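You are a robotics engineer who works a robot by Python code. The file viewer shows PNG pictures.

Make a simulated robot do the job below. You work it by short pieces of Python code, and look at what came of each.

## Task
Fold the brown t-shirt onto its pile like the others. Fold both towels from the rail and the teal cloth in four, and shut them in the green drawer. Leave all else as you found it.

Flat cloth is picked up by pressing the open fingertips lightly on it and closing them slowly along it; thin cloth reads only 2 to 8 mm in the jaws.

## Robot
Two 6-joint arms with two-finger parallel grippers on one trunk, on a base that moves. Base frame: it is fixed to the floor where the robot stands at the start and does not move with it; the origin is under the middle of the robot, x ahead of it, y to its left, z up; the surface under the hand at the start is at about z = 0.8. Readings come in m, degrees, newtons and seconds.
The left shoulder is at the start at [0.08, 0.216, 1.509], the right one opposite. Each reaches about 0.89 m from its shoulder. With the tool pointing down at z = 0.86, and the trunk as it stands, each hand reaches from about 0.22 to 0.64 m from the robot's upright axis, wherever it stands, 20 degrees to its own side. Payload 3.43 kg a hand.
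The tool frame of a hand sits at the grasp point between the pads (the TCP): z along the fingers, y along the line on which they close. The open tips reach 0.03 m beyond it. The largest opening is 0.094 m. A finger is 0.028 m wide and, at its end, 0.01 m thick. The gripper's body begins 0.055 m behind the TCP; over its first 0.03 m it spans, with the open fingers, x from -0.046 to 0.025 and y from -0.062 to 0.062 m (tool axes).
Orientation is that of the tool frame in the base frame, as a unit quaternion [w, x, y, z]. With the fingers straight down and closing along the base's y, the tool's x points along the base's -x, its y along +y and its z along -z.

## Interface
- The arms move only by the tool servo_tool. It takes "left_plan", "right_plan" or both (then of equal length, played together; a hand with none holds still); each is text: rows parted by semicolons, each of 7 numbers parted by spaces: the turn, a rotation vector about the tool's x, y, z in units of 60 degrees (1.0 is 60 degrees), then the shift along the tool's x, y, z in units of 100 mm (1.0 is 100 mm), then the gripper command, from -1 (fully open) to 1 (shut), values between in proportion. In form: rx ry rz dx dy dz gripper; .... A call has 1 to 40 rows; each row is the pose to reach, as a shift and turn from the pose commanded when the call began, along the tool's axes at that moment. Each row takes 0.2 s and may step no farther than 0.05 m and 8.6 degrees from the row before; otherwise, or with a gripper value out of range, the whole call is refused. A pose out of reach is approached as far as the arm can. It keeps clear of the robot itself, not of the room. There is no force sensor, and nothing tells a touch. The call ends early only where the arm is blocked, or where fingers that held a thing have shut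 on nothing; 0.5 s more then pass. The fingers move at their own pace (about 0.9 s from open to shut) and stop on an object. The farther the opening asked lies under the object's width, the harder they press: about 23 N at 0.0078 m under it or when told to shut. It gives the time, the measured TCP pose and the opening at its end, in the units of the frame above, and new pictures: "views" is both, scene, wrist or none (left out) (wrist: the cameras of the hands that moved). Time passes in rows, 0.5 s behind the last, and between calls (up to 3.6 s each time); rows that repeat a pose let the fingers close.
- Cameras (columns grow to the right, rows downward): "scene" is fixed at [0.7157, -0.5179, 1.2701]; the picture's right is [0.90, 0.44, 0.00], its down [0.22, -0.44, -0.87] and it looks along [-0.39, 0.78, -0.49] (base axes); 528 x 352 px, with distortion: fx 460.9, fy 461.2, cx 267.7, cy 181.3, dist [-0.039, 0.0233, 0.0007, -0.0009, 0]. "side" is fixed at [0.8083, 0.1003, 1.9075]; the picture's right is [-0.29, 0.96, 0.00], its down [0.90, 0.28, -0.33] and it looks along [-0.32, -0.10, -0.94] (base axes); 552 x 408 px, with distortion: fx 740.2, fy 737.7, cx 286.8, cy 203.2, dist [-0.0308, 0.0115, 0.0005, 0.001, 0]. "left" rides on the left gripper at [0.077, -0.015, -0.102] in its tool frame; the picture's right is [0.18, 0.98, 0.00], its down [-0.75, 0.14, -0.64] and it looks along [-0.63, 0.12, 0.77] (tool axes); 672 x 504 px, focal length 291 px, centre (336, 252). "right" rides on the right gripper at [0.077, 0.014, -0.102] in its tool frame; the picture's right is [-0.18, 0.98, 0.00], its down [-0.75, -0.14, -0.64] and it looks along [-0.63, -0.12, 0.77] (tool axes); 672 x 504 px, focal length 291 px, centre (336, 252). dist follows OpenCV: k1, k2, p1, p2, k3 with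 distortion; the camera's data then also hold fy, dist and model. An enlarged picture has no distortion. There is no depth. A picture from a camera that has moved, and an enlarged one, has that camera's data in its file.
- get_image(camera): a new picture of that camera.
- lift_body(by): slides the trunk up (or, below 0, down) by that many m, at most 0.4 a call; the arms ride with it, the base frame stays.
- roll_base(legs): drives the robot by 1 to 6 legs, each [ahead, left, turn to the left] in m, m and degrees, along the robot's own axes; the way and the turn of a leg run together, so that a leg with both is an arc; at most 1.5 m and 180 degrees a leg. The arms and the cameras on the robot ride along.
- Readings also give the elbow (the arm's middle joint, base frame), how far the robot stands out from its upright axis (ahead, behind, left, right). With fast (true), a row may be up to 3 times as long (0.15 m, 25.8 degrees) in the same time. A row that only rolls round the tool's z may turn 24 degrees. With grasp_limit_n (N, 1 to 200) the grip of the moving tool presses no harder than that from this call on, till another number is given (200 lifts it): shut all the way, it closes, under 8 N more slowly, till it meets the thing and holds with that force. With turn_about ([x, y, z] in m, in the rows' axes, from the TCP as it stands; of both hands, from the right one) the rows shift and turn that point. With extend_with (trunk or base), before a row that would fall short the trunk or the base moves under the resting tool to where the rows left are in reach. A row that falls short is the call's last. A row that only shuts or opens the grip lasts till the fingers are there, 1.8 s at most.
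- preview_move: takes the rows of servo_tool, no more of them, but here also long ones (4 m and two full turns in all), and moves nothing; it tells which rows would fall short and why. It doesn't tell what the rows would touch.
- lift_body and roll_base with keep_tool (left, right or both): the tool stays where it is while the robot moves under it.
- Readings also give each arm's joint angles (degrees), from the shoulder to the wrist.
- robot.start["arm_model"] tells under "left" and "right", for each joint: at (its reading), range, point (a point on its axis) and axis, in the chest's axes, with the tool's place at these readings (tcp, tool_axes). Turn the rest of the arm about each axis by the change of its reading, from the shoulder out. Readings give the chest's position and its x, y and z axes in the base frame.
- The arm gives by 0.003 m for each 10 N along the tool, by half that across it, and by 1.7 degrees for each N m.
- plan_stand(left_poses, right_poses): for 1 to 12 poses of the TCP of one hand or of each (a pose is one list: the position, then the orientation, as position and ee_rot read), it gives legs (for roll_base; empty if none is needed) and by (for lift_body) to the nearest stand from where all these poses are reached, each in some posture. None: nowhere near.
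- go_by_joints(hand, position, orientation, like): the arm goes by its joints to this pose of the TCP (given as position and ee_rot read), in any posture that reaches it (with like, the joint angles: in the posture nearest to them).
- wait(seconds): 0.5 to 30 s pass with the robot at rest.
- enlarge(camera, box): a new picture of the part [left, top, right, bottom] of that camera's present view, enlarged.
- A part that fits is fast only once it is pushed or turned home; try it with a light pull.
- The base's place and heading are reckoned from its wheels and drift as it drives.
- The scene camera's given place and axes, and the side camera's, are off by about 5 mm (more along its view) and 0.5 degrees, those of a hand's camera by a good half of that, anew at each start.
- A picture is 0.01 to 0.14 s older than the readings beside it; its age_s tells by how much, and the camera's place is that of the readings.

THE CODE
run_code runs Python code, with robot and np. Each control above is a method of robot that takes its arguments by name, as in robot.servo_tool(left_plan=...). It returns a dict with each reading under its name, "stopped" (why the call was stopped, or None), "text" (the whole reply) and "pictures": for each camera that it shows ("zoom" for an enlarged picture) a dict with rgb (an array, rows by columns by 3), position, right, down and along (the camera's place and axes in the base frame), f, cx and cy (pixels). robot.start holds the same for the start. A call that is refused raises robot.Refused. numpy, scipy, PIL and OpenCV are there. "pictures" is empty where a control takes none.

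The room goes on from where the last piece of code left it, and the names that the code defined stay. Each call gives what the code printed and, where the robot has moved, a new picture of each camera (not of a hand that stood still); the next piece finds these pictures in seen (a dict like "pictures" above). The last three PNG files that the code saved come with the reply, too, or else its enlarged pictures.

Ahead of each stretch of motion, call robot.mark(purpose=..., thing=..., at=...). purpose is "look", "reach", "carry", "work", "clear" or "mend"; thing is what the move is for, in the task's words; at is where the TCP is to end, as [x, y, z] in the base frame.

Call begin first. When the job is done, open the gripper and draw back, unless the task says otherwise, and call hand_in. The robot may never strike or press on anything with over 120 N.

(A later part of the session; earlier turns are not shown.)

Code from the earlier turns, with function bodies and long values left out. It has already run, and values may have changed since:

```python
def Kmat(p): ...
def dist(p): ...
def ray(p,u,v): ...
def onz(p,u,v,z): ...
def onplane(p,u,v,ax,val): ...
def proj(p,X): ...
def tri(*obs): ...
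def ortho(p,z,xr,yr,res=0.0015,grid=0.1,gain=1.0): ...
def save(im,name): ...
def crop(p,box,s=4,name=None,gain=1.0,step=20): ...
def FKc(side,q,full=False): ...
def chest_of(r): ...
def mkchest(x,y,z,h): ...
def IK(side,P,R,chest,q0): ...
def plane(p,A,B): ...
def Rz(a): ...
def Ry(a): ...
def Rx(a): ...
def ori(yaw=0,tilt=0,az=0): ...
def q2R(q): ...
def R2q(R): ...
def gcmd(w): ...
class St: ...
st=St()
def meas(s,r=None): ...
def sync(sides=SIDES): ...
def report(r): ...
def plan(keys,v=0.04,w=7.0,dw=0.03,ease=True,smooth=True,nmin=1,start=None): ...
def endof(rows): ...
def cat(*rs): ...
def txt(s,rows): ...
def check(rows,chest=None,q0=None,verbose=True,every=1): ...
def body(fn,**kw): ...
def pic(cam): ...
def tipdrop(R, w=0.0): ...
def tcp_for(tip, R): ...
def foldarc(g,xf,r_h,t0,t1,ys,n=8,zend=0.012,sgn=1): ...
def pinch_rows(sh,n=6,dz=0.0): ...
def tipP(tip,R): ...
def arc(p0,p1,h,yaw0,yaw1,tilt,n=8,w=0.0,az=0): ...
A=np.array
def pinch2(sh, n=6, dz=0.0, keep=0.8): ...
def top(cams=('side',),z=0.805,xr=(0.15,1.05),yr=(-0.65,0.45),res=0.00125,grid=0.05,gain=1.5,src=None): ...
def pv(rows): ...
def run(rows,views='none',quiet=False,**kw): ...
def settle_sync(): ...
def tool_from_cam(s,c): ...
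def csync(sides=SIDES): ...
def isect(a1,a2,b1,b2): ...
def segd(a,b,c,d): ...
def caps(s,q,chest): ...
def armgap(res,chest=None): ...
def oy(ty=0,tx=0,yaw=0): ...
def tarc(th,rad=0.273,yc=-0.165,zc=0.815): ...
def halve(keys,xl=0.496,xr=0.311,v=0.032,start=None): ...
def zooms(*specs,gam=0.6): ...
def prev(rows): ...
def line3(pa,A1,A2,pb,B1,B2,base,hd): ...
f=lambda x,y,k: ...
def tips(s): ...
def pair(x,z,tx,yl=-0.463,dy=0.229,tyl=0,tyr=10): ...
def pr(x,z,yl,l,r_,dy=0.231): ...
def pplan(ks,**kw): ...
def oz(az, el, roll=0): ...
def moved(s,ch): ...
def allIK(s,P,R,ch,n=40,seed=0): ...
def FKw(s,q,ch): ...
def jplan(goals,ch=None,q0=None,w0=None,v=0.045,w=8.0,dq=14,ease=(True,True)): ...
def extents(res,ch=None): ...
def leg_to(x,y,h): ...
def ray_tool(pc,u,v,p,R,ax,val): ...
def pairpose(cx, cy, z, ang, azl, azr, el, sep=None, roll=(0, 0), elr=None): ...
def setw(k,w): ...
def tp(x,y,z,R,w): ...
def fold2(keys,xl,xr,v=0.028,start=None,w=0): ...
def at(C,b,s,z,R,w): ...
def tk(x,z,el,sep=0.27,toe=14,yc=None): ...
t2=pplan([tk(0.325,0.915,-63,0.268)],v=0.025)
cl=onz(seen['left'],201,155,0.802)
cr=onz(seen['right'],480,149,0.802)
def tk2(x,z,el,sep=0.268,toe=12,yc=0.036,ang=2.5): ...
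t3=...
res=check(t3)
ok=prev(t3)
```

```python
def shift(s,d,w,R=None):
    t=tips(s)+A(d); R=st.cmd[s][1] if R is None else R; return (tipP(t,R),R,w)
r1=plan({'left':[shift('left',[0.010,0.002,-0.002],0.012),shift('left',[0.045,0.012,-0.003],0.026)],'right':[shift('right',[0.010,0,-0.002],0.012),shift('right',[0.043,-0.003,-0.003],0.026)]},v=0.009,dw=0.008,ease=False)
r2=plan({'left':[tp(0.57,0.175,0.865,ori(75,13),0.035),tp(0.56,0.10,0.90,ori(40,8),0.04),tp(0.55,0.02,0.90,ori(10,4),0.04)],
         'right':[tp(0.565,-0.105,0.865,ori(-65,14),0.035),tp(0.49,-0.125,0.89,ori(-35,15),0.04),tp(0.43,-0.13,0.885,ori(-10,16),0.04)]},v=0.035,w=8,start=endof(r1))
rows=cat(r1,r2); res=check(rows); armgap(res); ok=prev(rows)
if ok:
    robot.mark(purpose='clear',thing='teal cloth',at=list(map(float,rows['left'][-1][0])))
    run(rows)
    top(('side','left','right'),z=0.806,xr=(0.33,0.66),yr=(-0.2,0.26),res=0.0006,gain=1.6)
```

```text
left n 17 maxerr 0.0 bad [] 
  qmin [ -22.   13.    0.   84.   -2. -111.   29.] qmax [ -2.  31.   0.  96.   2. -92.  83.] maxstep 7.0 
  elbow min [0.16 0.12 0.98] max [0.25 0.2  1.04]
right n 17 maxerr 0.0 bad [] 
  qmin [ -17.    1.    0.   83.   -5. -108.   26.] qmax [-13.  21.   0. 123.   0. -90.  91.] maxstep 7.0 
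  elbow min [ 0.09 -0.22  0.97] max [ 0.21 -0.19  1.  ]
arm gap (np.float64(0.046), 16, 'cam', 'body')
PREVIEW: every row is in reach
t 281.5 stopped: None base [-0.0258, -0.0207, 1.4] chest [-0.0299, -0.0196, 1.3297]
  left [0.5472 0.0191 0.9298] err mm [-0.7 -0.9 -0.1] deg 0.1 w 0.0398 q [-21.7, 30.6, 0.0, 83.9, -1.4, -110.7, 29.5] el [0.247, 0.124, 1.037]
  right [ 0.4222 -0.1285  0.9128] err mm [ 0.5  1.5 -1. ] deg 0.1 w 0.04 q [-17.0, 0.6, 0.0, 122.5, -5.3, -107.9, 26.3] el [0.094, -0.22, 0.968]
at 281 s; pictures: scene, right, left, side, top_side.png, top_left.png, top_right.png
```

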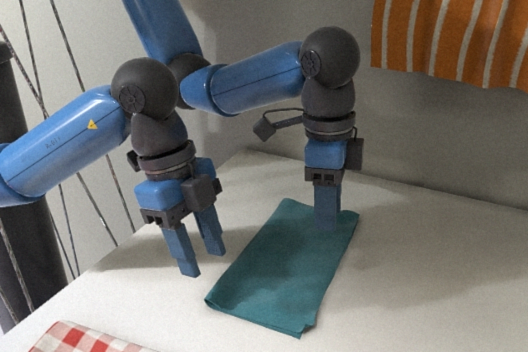

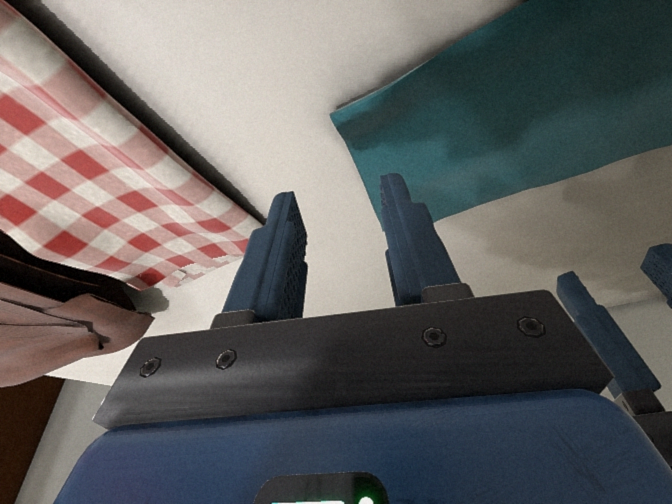

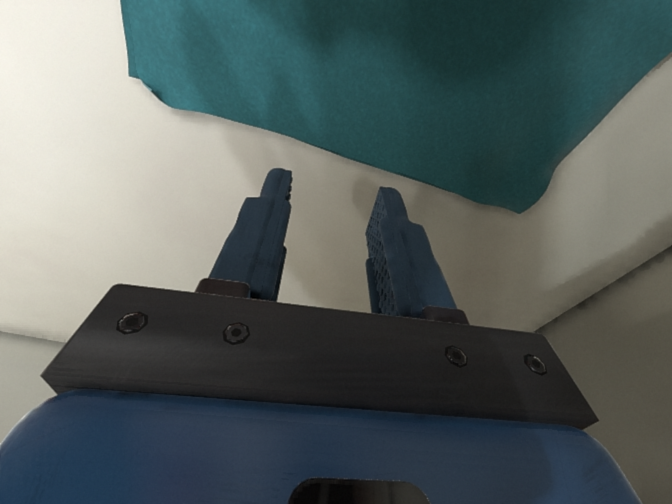

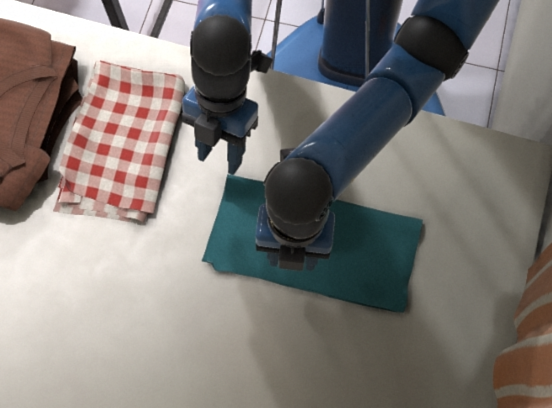

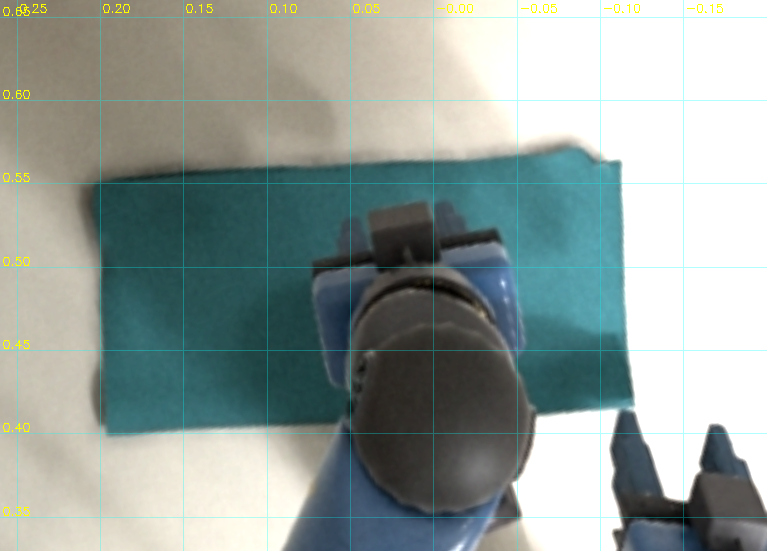

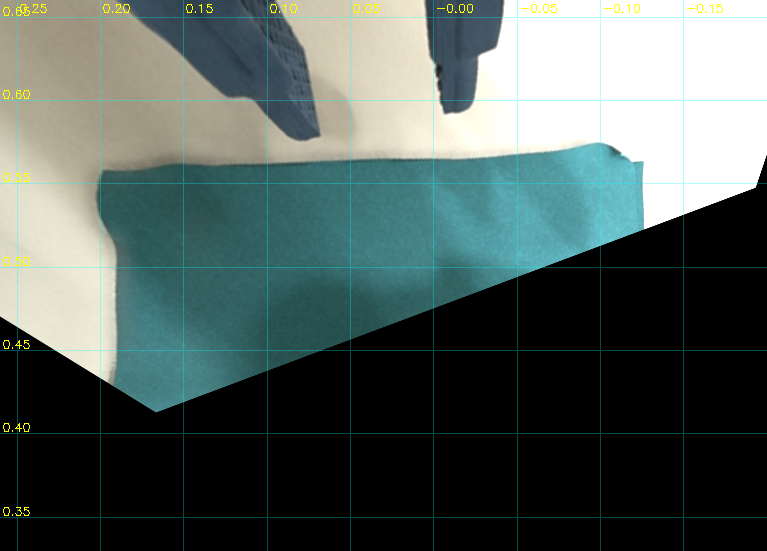

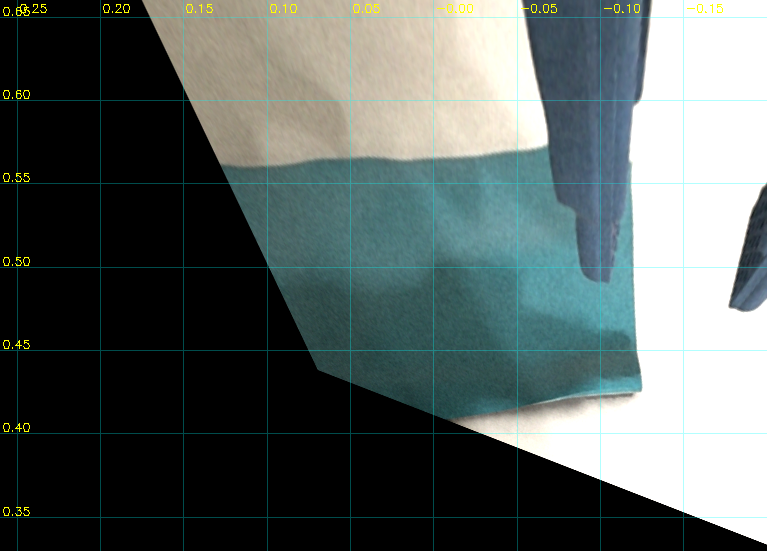

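```python
csync()
def trial(xl,xr,txl,txr,yawl=0,yawr=0,verbose=False):
    KL=[tp(xl,-0.105,0.80,oy(6,txl,yawl),0.04)]; KR=[tp(xr,-0.105,0.80,oy(6,txr,yawr),0.04)]
    for y,z,tl,tr,dl,dr in [(-0.07,0.865,4,14,3,4),(0.0,0.905,0,24,6,6),(0.07,0.905,-4,32,7,6),(0.135,0.865,-6,36,5,4),(0.165,0.825,-6,36,3,2)]:
        KL.append(tp(xl,y,z,oy(tl,txl+dl,yawl),0)); KR.append(tp(xr,y,z,oy(tr,txr+dr,yawr),0))
    rows={'left':KL,'right':KR}; res=check(rows,verbose=verbose)
    g=[]
    for i in range(len(KL)):
        import io,contextlib
        with contextlib.redirect_stdout(io.StringIO()) as f: armgap({s:(res[s][0][i:i+1],) for s in res})
        g.append(f.getvalue()[8:].strip().replace('np.float64',''))
    print((xl,xr,txl,txr,yawl,yawr),'err',[res[s][1].max().round(1) for s in res],'q6',[res[s][0][:,5].min().round() for s in res],'j1',res['right'][0][:,0].min().round(),'\n   ',g)
trial(0.547,0.437,0,16); trial(0.547,0.437,0,22); trial(0.547,0.437,0,14,-170); trial(0.547,0.437,0,20,-25)
```

```text
csync left [-0.7 -1.  -0.1]
csync right [ 0.5  1.2 -1. ]
(0.547, 0.437, 0, 16, 0, 0) err [np.float64(0.0), np.float64(0.0)] q6 [np.float64(-111.0), np.float64(-94.0)] j1 -39.0 
    ["((-0.004), 0, 'cam', 'body')", "((-0.006), 0, 'cam', 'body')", "((-0.013), 0, 'cam', 'body')", "((-0.01), 0, 'cam', 'body')", "((-0.001), 0, 'cam', 'body')", "((0.001), 0, 'cam', 'body')"]
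(0.547, 0.437, 0, 22, 0, 0) err [np.float64(0.0), np.float64(0.0)] q6 [np.float64(-111.0), np.float64(-86.0)] j1 -42.0 
    ["((0.006), 0, 'cam', 'body')", "((0.006), 0, 'cam', 'body')", "((-0.001), 0, 'cam', 'body')", "((-0.0), 0, 'cam', 'body')", "((0.007), 0, 'cam', 'body')", "((0.01), 0, 'cam', 'body')"]
(0.547, 0.437, 0, 14, -170, 0) err [np.float64(203.6), np.float64(0.0)] q6 [np.float64(-75.0), np.float64(-96.0)] j1 -38.0 
    ["((0.085), 0, 'body', 'body')", "((0.123), 0, 'body', 'fing')", "((0.131), 0, 'fore', 'body')", "((0.133), 0, 'fore', 'body')", "((0.132), 0, 'fore', 'body')", "((0.128), 0, 'fore', 'body')"]
(0.547, 0.437, 0, 20, -25, 0) err [np.float64(0.0), np.float64(0.0)] q6 [np.float64(-111.0), np.float64(-89.0)] j1 -41.0 
    ["((0.004), 0, 'cam', 'body')", "((0.001), 0, 'cam', 'body')", "((0.005), 0, 'cam', 'body')", "((0.018), 0, 'cam', 'body')", "((0.028), 0, 'fore', 'body')", "((0.031), 0, 'cam', 'body')"]
at 281 s; pictures: none, as the robot has not moved
```

```python
import io,contextlib
def gaps(res):
    g=[]
    for i in range(len(res['left'][0])):
        with contextlib.redirect_stdout(io.StringIO()) as f: armgap({s:(res[s][0][i:i+1],) for s in res})
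        g.append(f.getvalue()[8:].strip().replace('np.float64',''))
    return g
def trial(xl,xr,txl,txr,yawl=0,yawr=0,q7=-130,yawl1=None,verbose=False):
    yawl1=yawl if yawl1 is None else yawl1
    KL=[tp(xl,-0.105,0.80,oy(6,txl,yawl),0.04)]; KR=[tp(xr,-0.105,0.80,oy(6,txr,yawr),0.04)]
    for i,(y,z,tl,tr,dl,dr) in enumerate([(-0.07,0.865,4,14,3,4),(0.0,0.905,0,24,6,6),(0.07,0.905,-4,32,7,6),(0.135,0.865,-6,36,5,4),(0.165,0.825,-6,36,3,2)]):
        KL.append(tp(xl,y,z,oy(tl,txl+dl,yawl+(yawl1-yawl)*(i+1)/5),0)); KR.append(tp(xr,y,z,oy(tr,txr+dr,yawr),0))
    q=np.array(st.last['left_joint angles']); q[6]=q7
    rows={'left':KL,'right':KR}; res=check(rows,verbose=verbose,q0={'left':q})
    print((xl,xr,txl,txr,yawl,yawr),'err',[res[s][1].max().round(1) for s in res],'q6',[res[s][0][:,5].min().round() for s in res],'q7',res['left'][0][:,6].round(),'j1',res['right'][0][:,0].min().round(),'\n   ',gaps(res))
trial(0.547,0.437,0,12,-175,yawl1=-160); trial(0.547,0.437,0,12,-135,q7=-100); trial(0.547,0.437,0,16,-45,q7=-20); trial(0.552,0.435,-3,20,-20,q7=0,yawl1=-30)
```

```text
(0.547, 0.437, 0, 12, -175, 0) err [np.float64(0.0), np.float64(0.0)] q6 [np.float64(-111.0), np.float64(-98.0)] q7 [-141. -143. -147. -151. -156. -157.] j1 -38.0 
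    ["((0.0), 0, 'fore', 'fore')", "((0.014), 0, 'fore', 'wrist')", "((0.015), 0, 'fore', 'body')", "((0.02), 0, 'fore', 'body')", "((0.03), 0, 'fore', 'body')", "((0.039), 0, 'fore', 'body')"]
(0.547, 0.437, 0, 12, -135, 0) err [np.float64(0.0), np.float64(0.0)] q6 [np.float64(-111.0), np.float64(-98.0)] q7 [-101. -106. -113. -120. -128. -132.] j1 -38.0 
    ["((0.0), 0, 'fore', 'fore')", "((0.015), 0, 'fore', 'wrist')", "((0.015), 0, 'fore', 'body')", "((0.02), 0, 'fore', 'body')", "((0.03), 0, 'fore', 'body')", "((0.034), 0, 'body', 'body')"]
(0.547, 0.437, 0, 16, -45, 0) err [np.float64(0.0), np.float64(0.0)] q6 [np.float64(-111.0), np.float64(-94.0)] q7 [-11. -16. -23. -30. -38. -42.] j1 -39.0 
    ["((0.009), 0, 'cam', 'body')", "((0.013), 0, 'cam', 'body')", "((0.015), 0, 'fore', 'body')", "((0.019), 0, 'fore', 'body')", "((0.028), 0, 'fore', 'body')", "((0.036), 0, 'body', 'body')"]
(0.552, 0.435, -3, 20, -20, 0) err [np.float64(0.0), np.float64(0.0)] q6 [np.float64(-112.0), np.float64(-89.0)] q7 [ 13.   7.  -3. -12. -21. -28.] j1 -41.0 
    ["((0.017), 0, 'cam', 'body')", "((0.015), 0, 'cam', 'body')", "((0.017), 0, 'cam', 'body')", "((0.02), 0, 'fore', 'body')", "((0.029), 0, 'fore', 'body')", "((0.04), 0, 'fore', 'body')"]
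at 281 s; pictures: none, as the robot has not moved
```

```python
Rr=oy(6,6,0)
r1=plan({'right':[tp(0.438,-0.112,0.835,oy(5,8,-2),0.042),tp(0.438,-0.111,0.802,Rr,0.042)]},v=0.02)
sv=(st.cmd['right'],st.w['right']); st.cmd['right']=r1['right'][-1][:2]; st.w['right']=0.042
rp=pinch2({'right':(0,1)},n=6,keep=0.8,dz=-0.001); st.cmd['right'],st.w['right']=sv
rows=cat(r1,rp); res=check(rows); armgap(res); ok=prev(rows)
if ok:
    robot.mark(purpose='reach',thing='teal cloth',at=list(map(float,rows['right'][-1][0])))
    run(rows)
    Z=zooms(('scene',[170,250,340,352]),('right',[250,110,430,245]),gam=0.5)
```

```text
right n 13 maxerr 0.0 bad [] 
  qmin [ -17.    1.    0.  104.   -4. -107.   17.] qmax [ -14.    4.    0.  121.    4. -101.   25.] maxstep 4.0 
  elbow min [ 0.1  -0.22  0.97] max [ 0.12 -0.21  0.97]
arm gap (np.float64(0.043), 0, 'cam', 'body')
PREVIEW: every row is in reach
t 285.4 stopped: None base [-0.0258, -0.0207, 1.4] chest [-0.0302, -0.0199, 1.3297]
  left [0.5467 0.0194 0.9298] err mm [-0.6  0.4 -0. ] deg 0.2 w 0.0398 q [-21.6, 30.5, 0.0, 84.0, -1.4, -110.7, 29.6] el [0.247, 0.124, 1.036]
  right [ 0.4344 -0.0968  0.8335] err mm [-0.5  0.6  1.1] deg 0.2 w 0.0025 q [-16.3, 3.9, 0.0, 104.5, 3.8, -100.7, 19.3] el [0.115, -0.214, 0.971]
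at 285 s; pictures: scene, right, side, z0.png, z1.png
```

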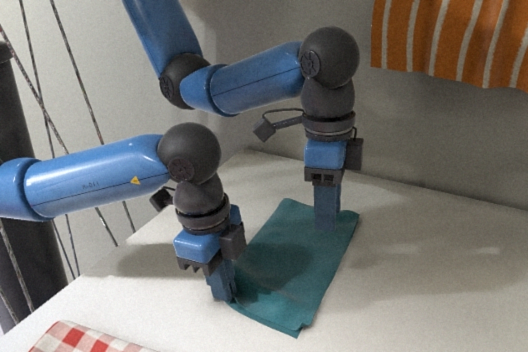

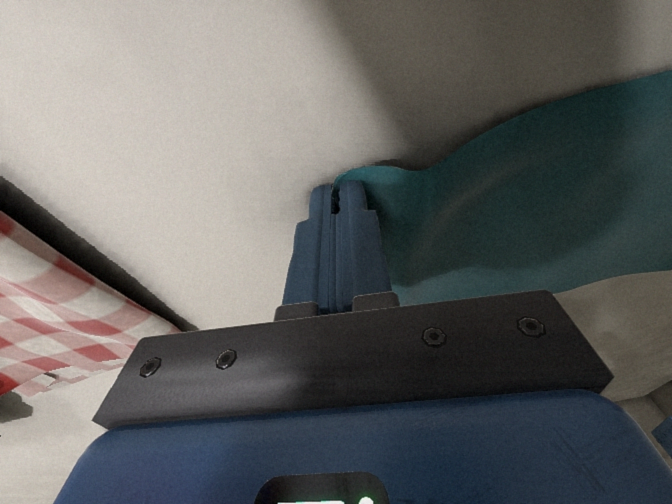

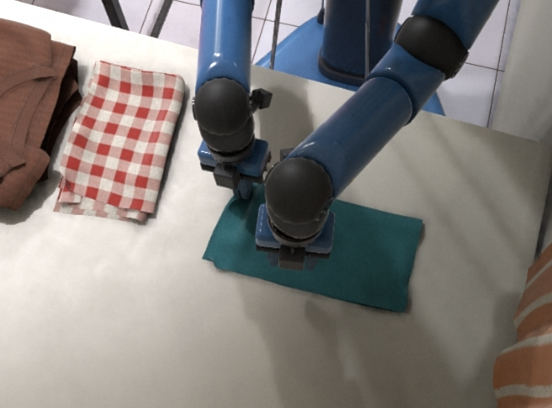

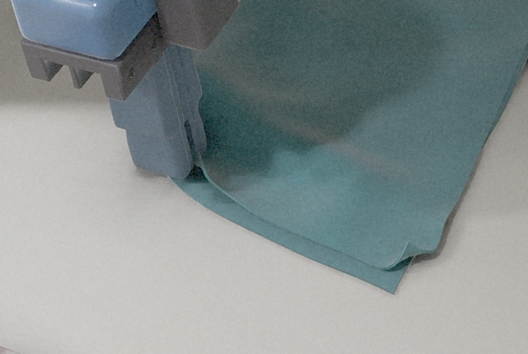

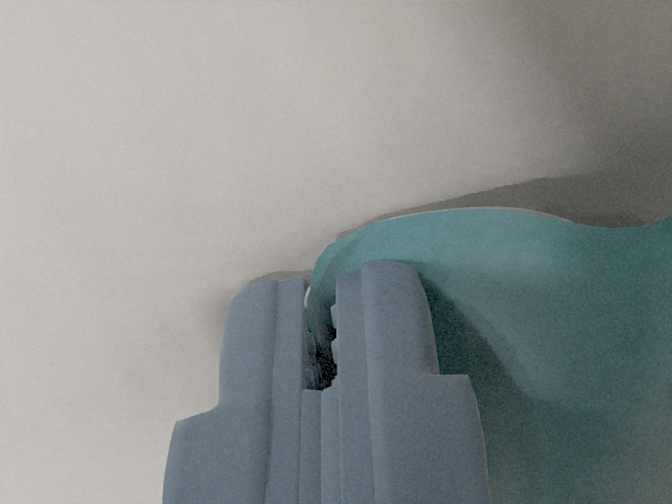

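```python
tR=tips('right')
rows=plan({'left':[tp(0.549,-0.04,0.875,oy(1,1,-5),0.05),tp(0.549,-0.10,0.83,oy(2,0,-16),0.055)],'right':[tp(tR[0]-0.001,tR[1],0.811,oy(6,18,0),0),tp(tR[0]-0.002,tR[1],0.813,oy(6,25,0),0)]},v=0.03)
res=check(rows); armgap(res); ok=prev(rows)
res2=check({'left':[tp(0.549,-0.10,0.80,oy(2,0,-16),0.055),tp(0.555,-0.08,0.80,oy(2,0,-16),0.0)],'right':[rows['right'][-1]]*2}); g=armgap(res2)
if ok and g>0.012:
    run(rows)
    Z=zooms(('scene',[230,265,345,352]),('left',[200,60,470,262]),gam=0.5)
```

```text
left n 6 maxerr 0.0 bad [] 
  qmin [ -33.   32.    0.   50.   -2. -110.   15.] qmax [-23.  42.   0.  81.  -1. -94.  27.] maxstep 7.0 
  elbow min [0.25 0.06 1.04] max [0.28 0.12 1.09]
right n 6 maxerr 0.0 bad [] 
  qmin [-21.  -7.   0. 106.  -4. -99.  19.] qmax [-17.   2.   0. 115.   3. -82.  24.] maxstep 5.0 
  elbow min [ 0.05 -0.24  0.97] max [ 0.11 -0.22  0.97]
arm gap (np.float64(0.023), 5, 'cam', 'body')
PREVIEW: every row is in reach
left n 2 maxerr 0.0 bad [] 
  qmin [-33.  42.   0.  43.  -2. -88.  13.] qmax [-31.  44.   0.  45.  -2. -87.  15.] maxstep 3.0 
  elbow min [0.28 0.05 1.09] max [0.28 0.07 1.09]
right n 2 maxerr 0.0 bad [] 
  qmin [-21.  -7.   0. 115.  -4. -82.  24.] qmax [-21.  -7.   0. 115.  -4. -82.  24.] maxstep 0.0 
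  elbow min [ 0.05 -0.24  0.97] max [ 0.05 -0.24  0.97]
arm gap (np.float64(0.008), 0, 'cam', 'body')
at 285 s; pictures: scene, side
```

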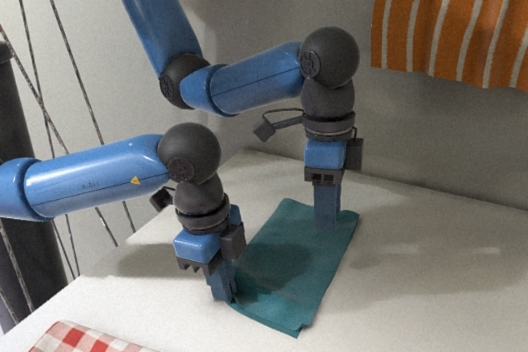

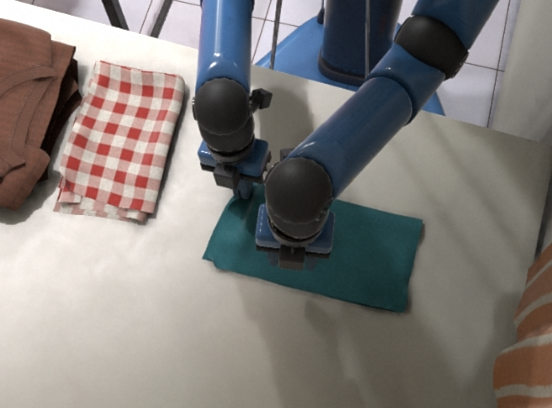

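```python
rows=plan({'left':[tp(0.549,-0.04,0.875,oy(1,1,-5),0.05),tp(0.549,-0.10,0.83,oy(2,0,-16),0.055)],'right':[tp(tR[0]-0.001,tR[1],0.811,oy(7,21,0),0),tp(tR[0]-0.002,tR[1],0.813,oy(9,31,0),0)]},v=0.03)
res=check(rows); armgap(res); ok=prev(rows)
res2=check({'left':[tp(0.549,-0.10,0.80,oy(2,0,-16),0.055),tp(0.555,-0.08,0.80,oy(2,0,-16),0.0)],'right':[rows['right'][-1]]*2},verbose=False); g=armgap(res2)
if ok and g>0.012:
    run(rows)
    Z=zooms(('scene',[230,265,345,352]),('left',[200,60,470,262]),gam=0.5)
```

```text
left n 6 maxerr 0.0 bad [] 
  qmin [ -33.   32.    0.   50.   -2. -110.   15.] qmax [-23.  42.   0.  81.  -1. -94.  27.] maxstep 7.0 
  elbow min [0.25 0.06 1.04] max [0.28 0.12 1.09]
right n 6 maxerr 0.0 bad [] 
  qmin [-21. -11.   0. 107.  -4. -98.  20.] qmax [-17.   2.   0. 116.   3. -73.  25.] maxstep 7.0 
  elbow min [ 0.02 -0.25  0.97] max [ 0.1  -0.22  0.97]
arm gap (np.float64(0.034), 5, 'cam', 'body')
PREVIEW: every row is in reach
arm gap (np.float64(0.02), 0, 'cam', 'body')
t 287.4 stopped: None base [-0.0258, -0.0207, 1.4] chest [-0.0299, -0.0198, 1.3297]
  left [ 0.5484 -0.0999  0.8597] err mm [-0.6  1.1 -0.3] deg 0.1 w 0.0539 q [-32.7, 42.1, 0.0, 50.8, -1.7, -93.9, 15.1] el [0.275, 0.058, 1.086]
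  right [ 0.4199 -0.0982  0.8385] err mm [-0.6  0.1  0.1] deg 0.4 w 0.0024 q [-20.9, -11.8, 0.0, 116.4, -4.3, -72.5, 25.2] el [0.021, -0.2469, 0.967]
at 287 s; pictures: scene, right, left, side, z0.png, z1.png
```

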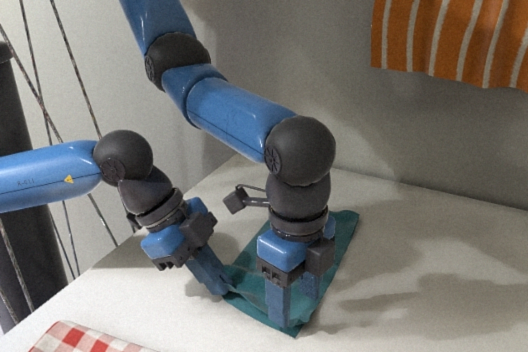

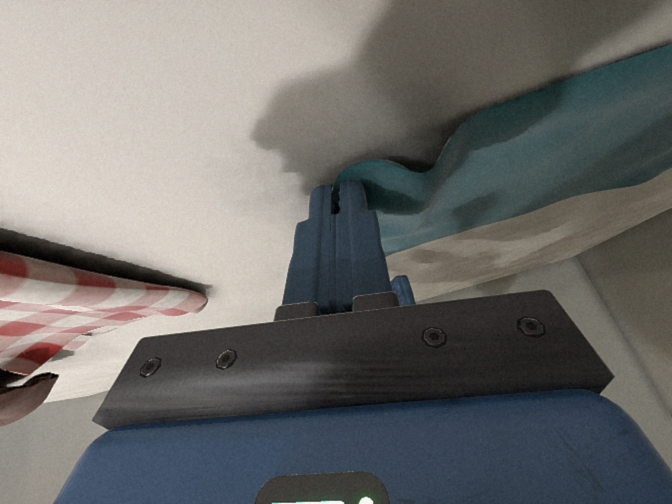

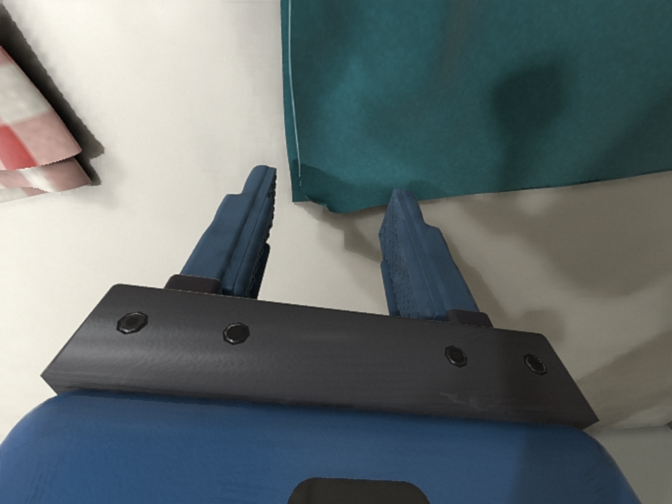

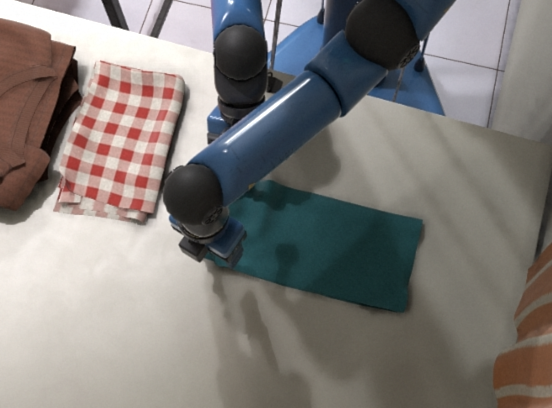

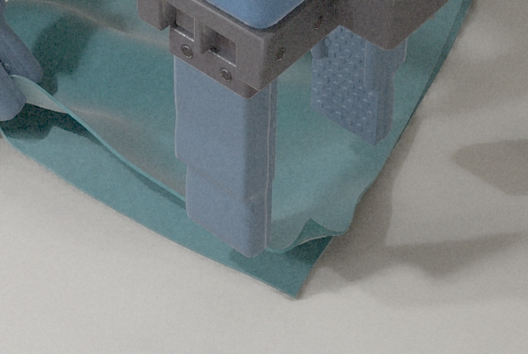

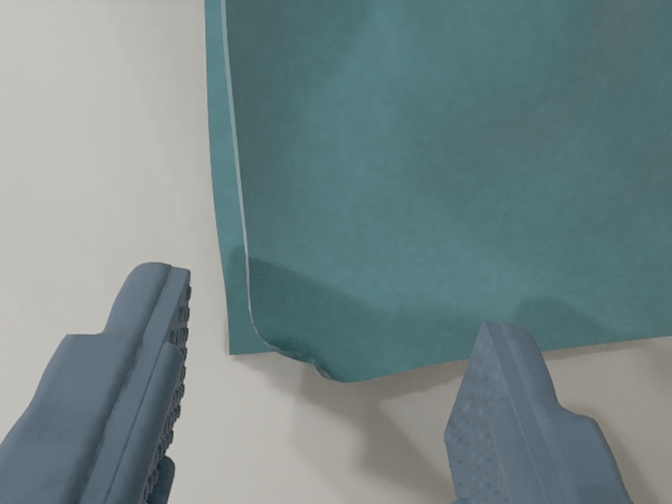

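```python
c=onz(Z[1],229,354,0.802); e=onz(Z[1],210,150,0.802); h=onz(Z[1],560,347,0.804); print(c,e,h)
Rl=oy(1.5,0,-14); b=Rl[:2,1]*np.sign(Rl[1,1]); print(b)
oc=A([c[0]-0.021,c[1]-0.005]); cen=oc+b*0.026; print(cen)
r1=plan({'left':[tp(cen[0],cen[1],0.7985,Rl,0.052)]},v=0.014)
sv=(st.cmd['left'],st.w['left']); st.cmd['left']=r1['left'][-1][:2]; st.w['left']=0.052
rp=pinch2({'left':(0,1)},n=8,keep=0.9,dz=0.0); st.cmd['left'],st.w['left']=sv
rows=cat(r1,rp); res=check(rows); g=armgap(res); ok=prev(rows)
if ok and g>0.011:
    robot.mark(purpose='reach',thing='teal cloth',at=list(map(float,rows['left'][-1][0])))
    run(rows)
    Z=zooms(('scene',[230,255,345,345]),('left',[250,100,430,235]),gam=0.5)
```

```text
[ 0.5595 -0.1255  0.802 ] [ 0.5119 -0.1204  0.802 ] [ 0.5656 -0.0436  0.804 ]
[0.2419 0.97  ]
[ 0.5448 -0.1053]
left n 13 maxerr 0.0 bad [] 
  qmin [-33.  41.   0.  44.  -2. -93.  16.] qmax [-31.  43.   0.  49.  -1. -87.  18.] maxstep 2.0 
  elbow min [0.28 0.05 1.08] max [0.28 0.07 1.09]
arm gap (np.float64(0.017), 4, 'cam', 'body')
PREVIEW: every row is in reach
t 290.7 stopped: None base [-0.0258, -0.0207, 1.4] chest [-0.0311, -0.0199, 1.3297]
  left [ 0.5505 -0.0843  0.833 ] err mm [ 0.1 -0.9  3.9] deg 0.6 w 0.0114 q [-31.1, 40.7, 0.0, 48.6, -1.3, -89.5, 15.6] el [0.274, 0.068, 1.079]
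  right [ 0.4194 -0.0982  0.8389] err mm [-1.1  0.1  0.5] deg 0.4 w 0.0024 q [-20.9, -11.7, 0.0, 116.3, -4.3, -72.5, 25.2] el [0.021, -0.2469, 0.967]
at 291 s; pictures: scene, left, side, z0.png, z1.png
```

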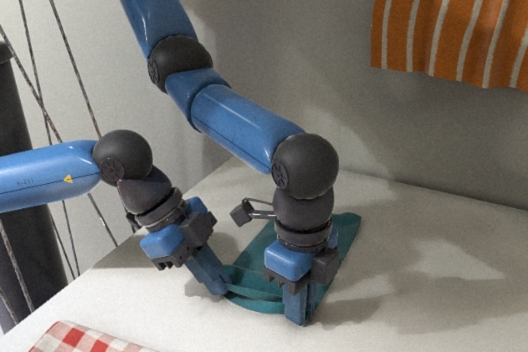

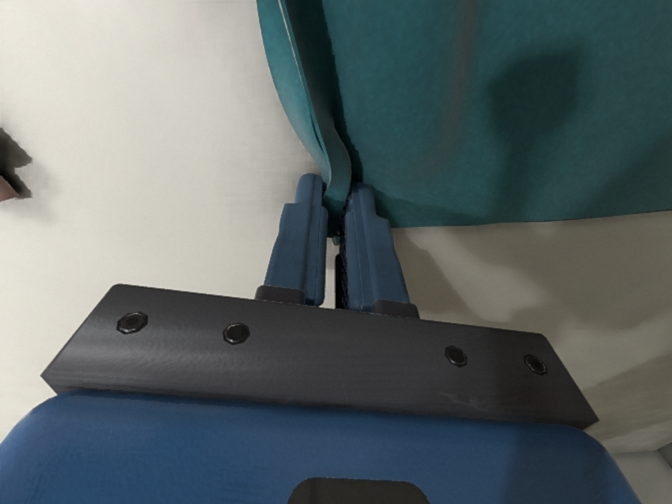

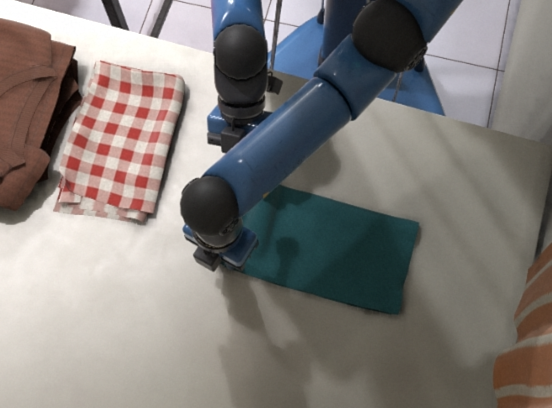

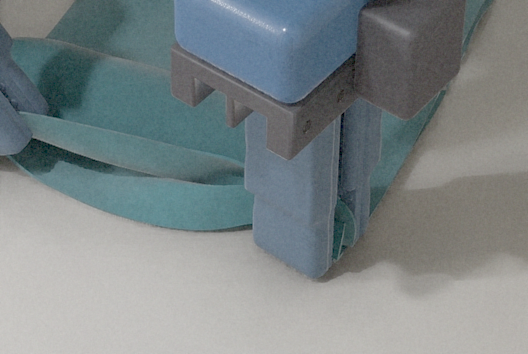

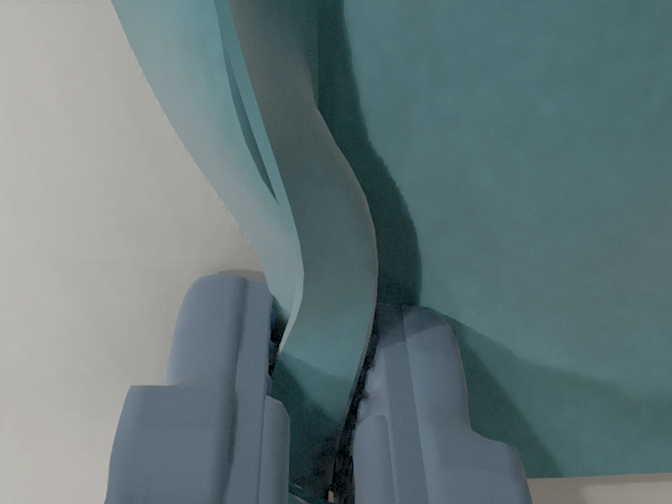

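```python
top(('side',),z=0.806,xr=(0.33,0.66),yr=(-0.2,0.26),res=0.0006,gain=1.6)
tL=tips('left'); tR=tips('right')
KL=[];KR=[]
for u,zl,zr,l,r_ in [(0.08,0.85,0.86,(2,2,-16),(13,31)),(0.28,0.885,0.895,(1,5,-19),(20,31)),(0.52,0.895,0.905,(-1,6,-22),(27,30)),(0.76,0.88,0.888,(-3,5,-22),(32,28)),(0.92,0.852,0.856,(-3,3,-20),(34,26)),(1.0,0.828,0.828,(-3,2,-18),(34,25))]:
    KL.append(tp(tL[0]-0.007*u,tL[1]+(0.146-tL[1])*u,zl,oy(*l),0)); KR.append(tp(tR[0]-0.012*u,tR[1]+(0.163-tR[1])*u,zr,oy(*r_),0))
rows=plan({'left':KL,'right':KR},v=0.024)
res=check(rows); g=armgap(res); ok=prev(rows)
if ok and g>0.011:
    robot.mark(purpose='work',thing='teal cloth',at=list(map(float,rows['left'][-1][0])))
    run(rows)
    Z=zooms(('scene',[250,160,400,290]),gam=0.5)
```

```text
left n 15 maxerr 0.0 bad [] 
  qmin [ -31.   23.    0.   51.   -3. -110.  -13.] qmax [ -6.  40.   0.  89.   3. -91.  15.] maxstep 7.0 
  elbow min [0.22 0.07 1.01] max [0.27 0.18 1.08]
right n 15 maxerr 0.0 bad [] 
  qmin [-44. -11.   0.  97.  -4. -82.  25.] qmax [-21.   5.   0. 125.   4. -61.  53.] maxstep 4.0 
  elbow min [ 0.02 -0.25  0.97] max [ 0.1  -0.18  0.97]
arm gap (np.float64(0.006), 8, 'fore', 'body')
PREVIEW: every row is in reach
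at 291 s; pictures: scene, side, top_side.png
```

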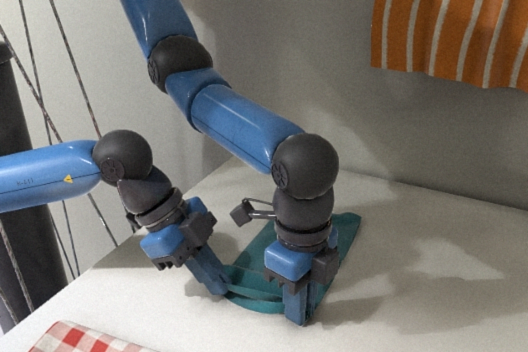

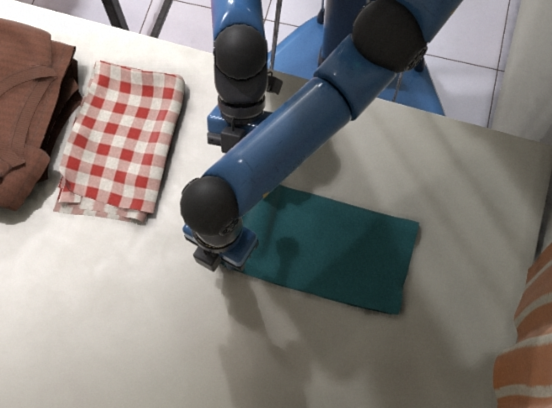

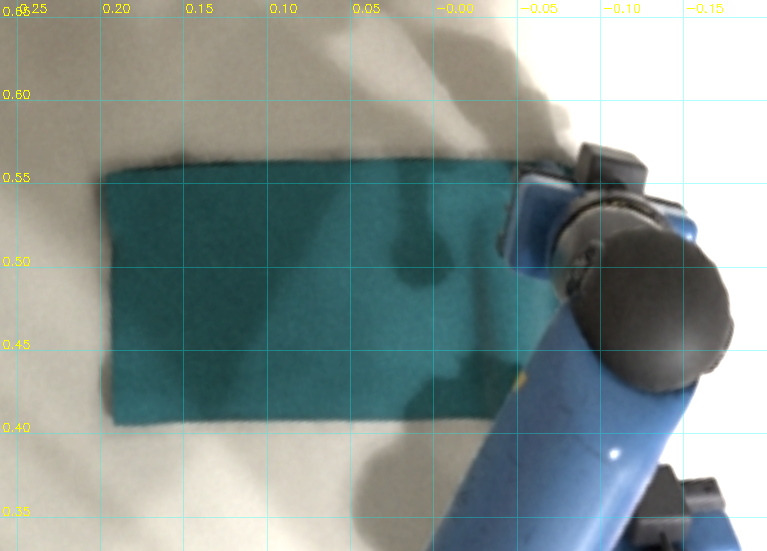

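```python
KL=[];KR=[]
for u,zl,zr,l,r_ in [(0.08,0.85,0.855,(1,1,-16),(17,31)),(0.28,0.885,0.885,(-2,3,-19),(28,29)),(0.52,0.895,0.895,(-4,4,-22),(35,27)),(0.76,0.88,0.882,(-5,3,-22),(38,25)),(0.92,0.852,0.854,(-4,2,-20),(37,24)),(1.0,0.828,0.828,(-3,2,-18),(35,24))]:
    KL.append(tp(tL[0]-0.004*u,tL[1]+(0.143-tL[1])*u,zl,oy(*l),0)); KR.append(tp(tR[0]-0.006*u,tR[1]+(0.160-tR[1])*u,zr,oy(*r_),0))
rows=plan({'left':KL,'right':KR},v=0.024)
res=check(rows); g=armgap(res); ok=prev(rows)
if ok and g>0.011:
    robot.mark(purpose='work',thing='teal cloth',at=list(map(float,rows['left'][-1][0])))
    run(rows)
    Z=zooms(('scene',[250,160,400,290]),gam=0.5)
```

```text
left n 15 maxerr 0.0 bad [] 
  qmin [ -31.   24.    0.   50.   -1. -110.  -12.] qmax [ -7.  40.   0.  87.   5. -91.  15.] maxstep 7.0 
  elbow min [0.22 0.07 1.01] max [0.27 0.18 1.08]
right n 15 maxerr 0.0 bad [] 
  qmin [-42. -11.   0.  97.  -3. -78.  25.] qmax [-19.   5.   0. 123.  14. -61.  51.] maxstep 4.0 
  elbow min [ 0.02 -0.25  0.97] max [ 0.11 -0.18  0.97]
arm gap (np.float64(0.016), 14, 'cam', 'body')
PREVIEW: every row is in reach
t 294.3 stopped: None base [-0.0258, -0.0207, 1.4] chest [-0.0299, -0.0196, 1.3297]
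  left [0.5453 0.146  0.8578] err mm [-0.1  1.4 -0.1] deg 0.3 w 0.0038 q [-6.5, 23.7, 0.0, 81.9, 2.7, -103.3, -12.3] el [0.223, 0.183, 1.013]
  right [0.4171 0.1445 0.8513] err mm [-0.7  0.2  0.9] deg 0.2 w 0.0025 q [-42.6, 5.1, 0.0, 97.4, 6.1, -61.2, 51.0] el [0.105, -0.185, 0.972]
at 294 s; pictures: scene, right, left, side, z0.png
```

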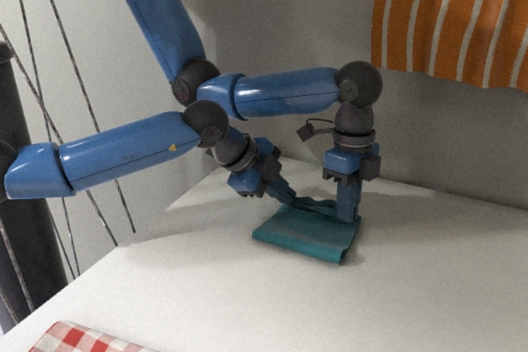

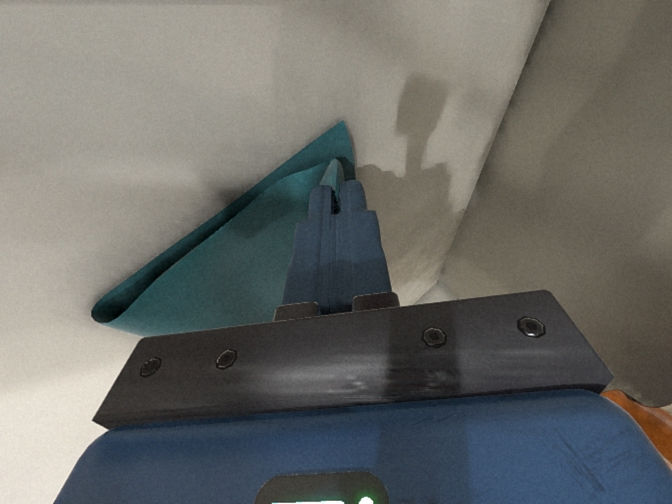

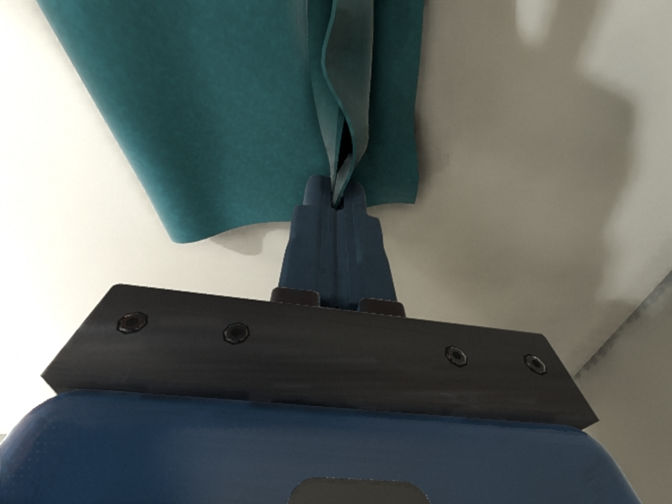

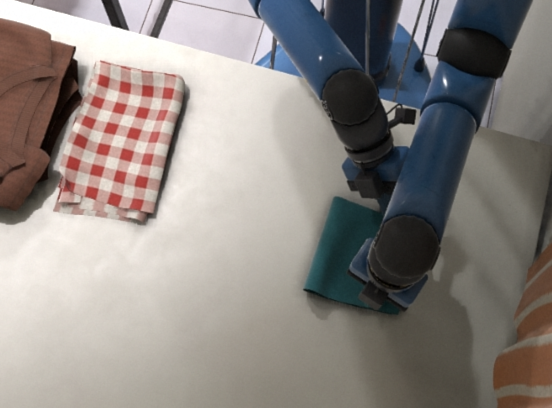

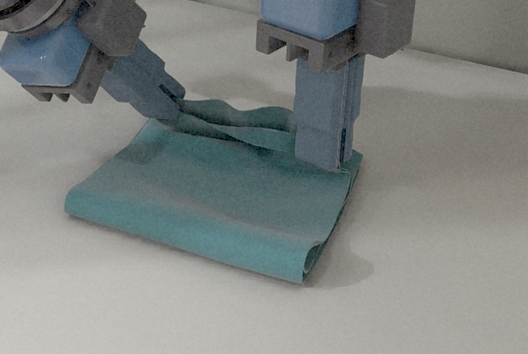

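```python
r1=plan({'left':[shift('left',[0.002,0.012,-0.002],0.012),shift('left',[0.004,0.060,-0.004],0.024)],'right':[shift('right',[-0.002,0.010,0.002],0.008),shift('right',[-0.004,0.050,0.005],0.018)]},v=0.011,dw=0.008,ease=False)
r2=plan({'left':[tp(0.55,0.205,0.865,oy(-3,3,-14),0.04),tp(0.51,0.20,0.90,oy(0,10,-5),0.07)],
         'right':[tp(0.415,0.185,0.875,oy(35,24),0.025),tp(0.40,0.01,0.93,oy(22,30),0.04)]},v=0.04,w=8,start=endof(r1))
rows=cat(r1,r2); res=check(rows); g=armgap(res); ok=prev(rows)
if ok and g>0.011:
    robot.mark(purpose='clear',thing='teal cloth',at=list(map(float,rows['left'][-1][0])))
    run(rows)
    Z=zooms(('scene',[240,170,390,285]),gam=0.5)
    top(('side','left'),z=0.812,xr=(0.33,0.66),yr=(-0.05,0.28),res=0.0006,gain=1.6)
```

```text
left n 14 maxerr 0.0 bad [] 
  qmin [  -6.   16.    0.   80.    0. -112.  -19.] qmax [   1.   25.    0.  106.    3. -103.   -5.] maxstep 4.0 
  elbow min [0.18 0.19 0.99] max [0.23 0.21 1.02]
right n 14 maxerr 0.0 bad [] 
  qmin [-48.  -6.   0.  91.  -2. -89.  42.] qmax [-35.  11.   0. 131.   6. -60.  57.] maxstep 8.0 
  elbow min [ 0.06 -0.23  0.97] max [ 0.12 -0.15  0.98]
arm gap (np.float64(0.008), 7, 'fore', 'body')
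PREVIEW: every row is in reach
at 294 s; pictures: scene, side
```

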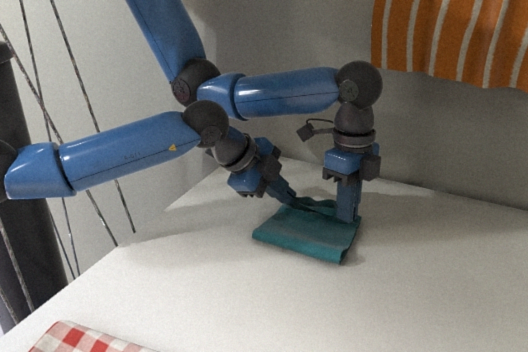

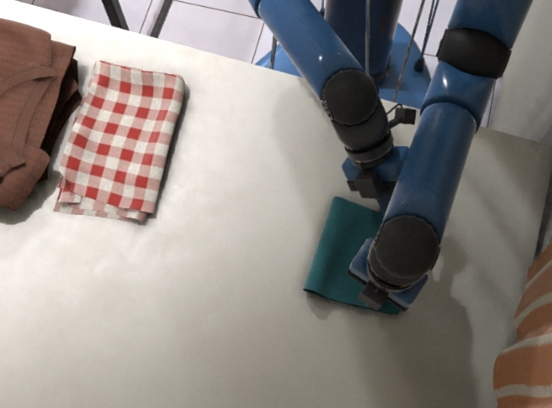

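```python
r2=plan({'left':[tp(0.552,0.21,0.865,oy(-3,2,-14),0.04),tp(0.51,0.20,0.90,oy(0,10,-5),0.07)],
         'right':[tp(0.41,0.165,0.865,oy(36,24),0.025),tp(0.40,0.0,0.92,oy(22,30),0.04)]},v=0.04,w=8,start=endof(r1))
rows=cat(r1,r2); res=check(rows); g=armgap(res); ok=prev(rows)
if ok and g>0.011:
    robot.mark(purpose='clear',thing='teal cloth',at=list(map(float,rows['left'][-1][0])))
    run(rows)
    Z=zooms(('scene',[240,170,390,285]),gam=0.5)
    top(('side','left'),z=0.812,xr=(0.33,0.66),yr=(-0.05,0.28),res=0.0006,gain=1.6)
```

```text
left n 13 maxerr 0.0 bad [] 
  qmin [  -6.   16.    0.   80.    0. -112.  -19.] qmax [   1.   26.    0.  106.    3. -103.   -5.] maxstep 5.0 
  elbow min [0.18 0.19 0.99] max [0.23 0.21 1.02]
right n 13 maxerr 0.0 bad [] 
  qmin [-48.  -7.   0.  91.  -1. -87.  40.] qmax [-33.  11.   0. 131.   6. -60.  57.] maxstep 9.0 
  elbow min [ 0.05 -0.24  0.97] max [ 0.12 -0.15  0.98]
arm gap (np.float64(0.018), 5, 'fore', 'body')
PREVIEW: every row is in reach
t 297.4 stopped: None base [-0.0258, -0.0207, 1.4] chest [-0.0297, -0.0196, 1.3297]
  left [0.5046 0.2016 0.93  ] err mm [-0.2  1.6  0.5] deg 0.2 w 0.07 q [-1.1, 16.4, 0.0, 106.2, 0.0, -112.6, -5.6] el [0.181, 0.199, 0.993]
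  right [ 0.3843 -0.0098  0.9444] err mm [-0.7 -0.1  0.3] deg 0.4 w 0.0383 q [-33.0, -7.7, 0.0, 130.9, -0.7, -86.3, 40.4] el [0.046, -0.24, 0.966]
at 297 s; pictures: scene, right, left, side, z0.png, top_side.png, top_left.png
```

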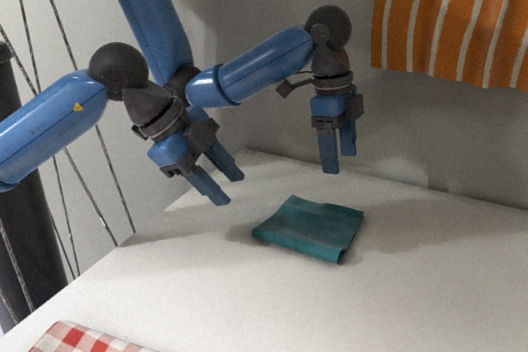

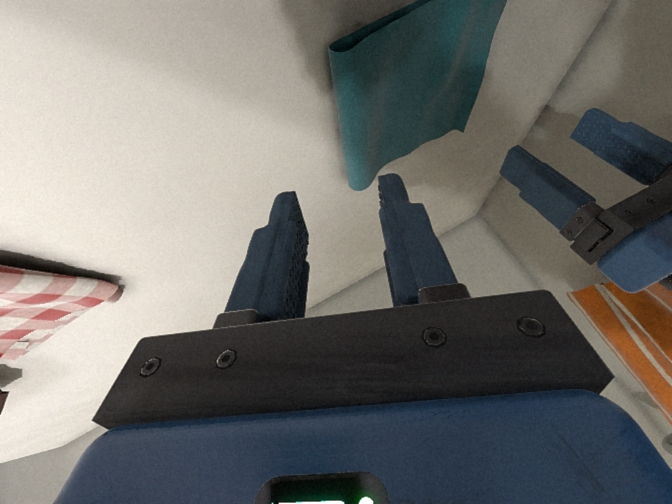

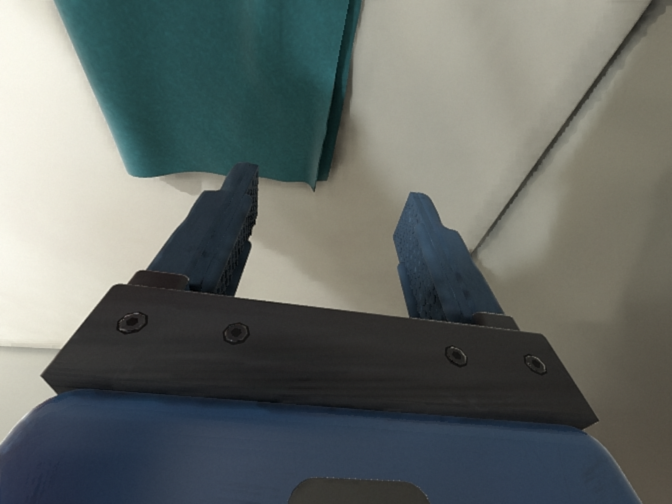

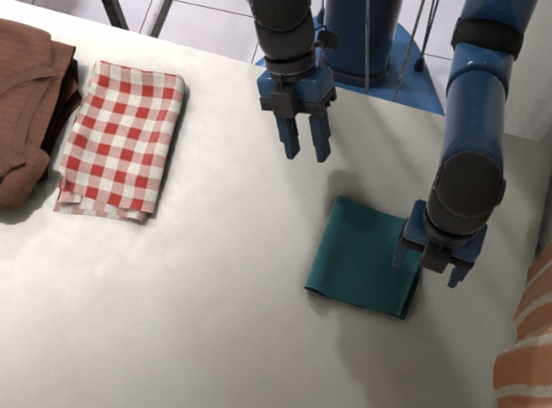

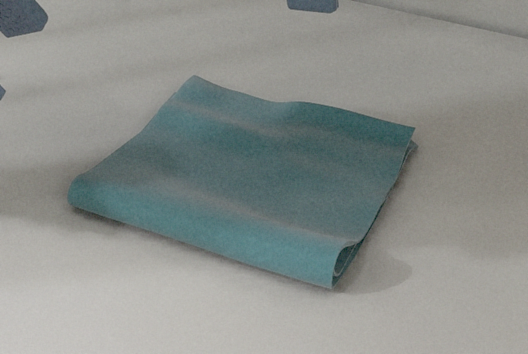

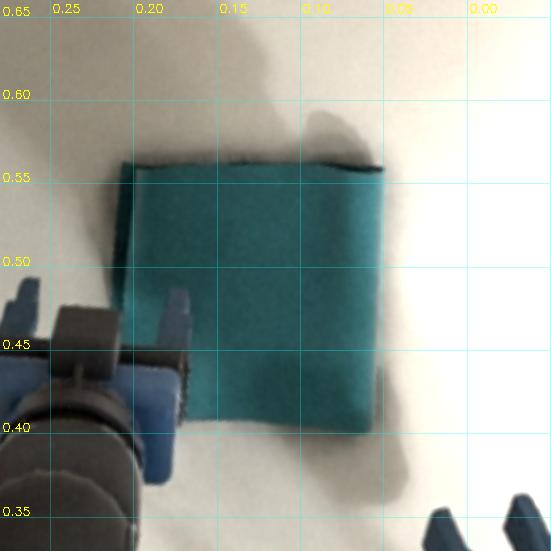

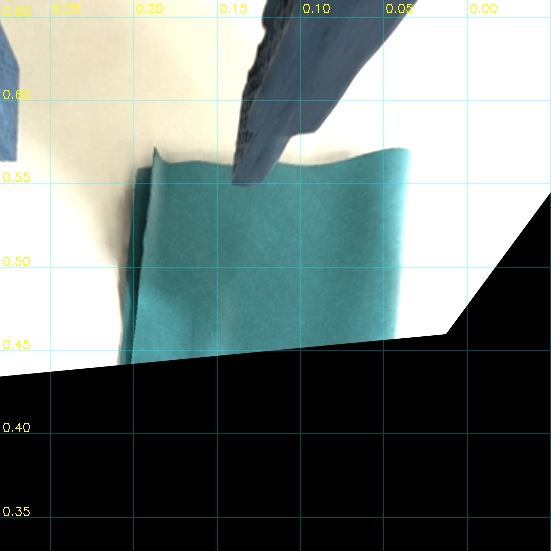

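```python
csync()
R0=ori(0,0)
r1=plan({'left':[tp(0.475,0.135,0.85,ori(0,2),0.08),tp(0.47,0.125,0.8015,R0,0.08)]},v=0.03)
r2=plan({'left':[tp(0.37,0.22,0.8015,R0,0.08),tp(0.25,0.268,0.8015,R0,0.08)]},v=0.024,start=endof(r1))
rows=cat(r1,r2); res=check(rows); g=armgap(res); ok=prev(rows); print(extents(res)); print(len(r1['left']),len(r2['left']))
```

```text
csync left [-0.3  1.7  0.3]
csync right [-0.6 -0.1  0.9]
left n 19 maxerr 0.0 bad [] 
  qmin [ -11.  -21.    0.   93.   -1. -114.  -19.] qmax [  17.   16.    0.  128.    0. -106.   10.] maxstep 5.0 
  elbow min [-0.05  0.17  0.97] max [0.18 0.2  0.99]
arm gap (np.float64(0.064), 5, 'fore', 'body')
PREVIEW: every row is in reach
left lowest over table 0.786 most left 0.341
None
6 13
at 297 s; pictures: scene, side
```

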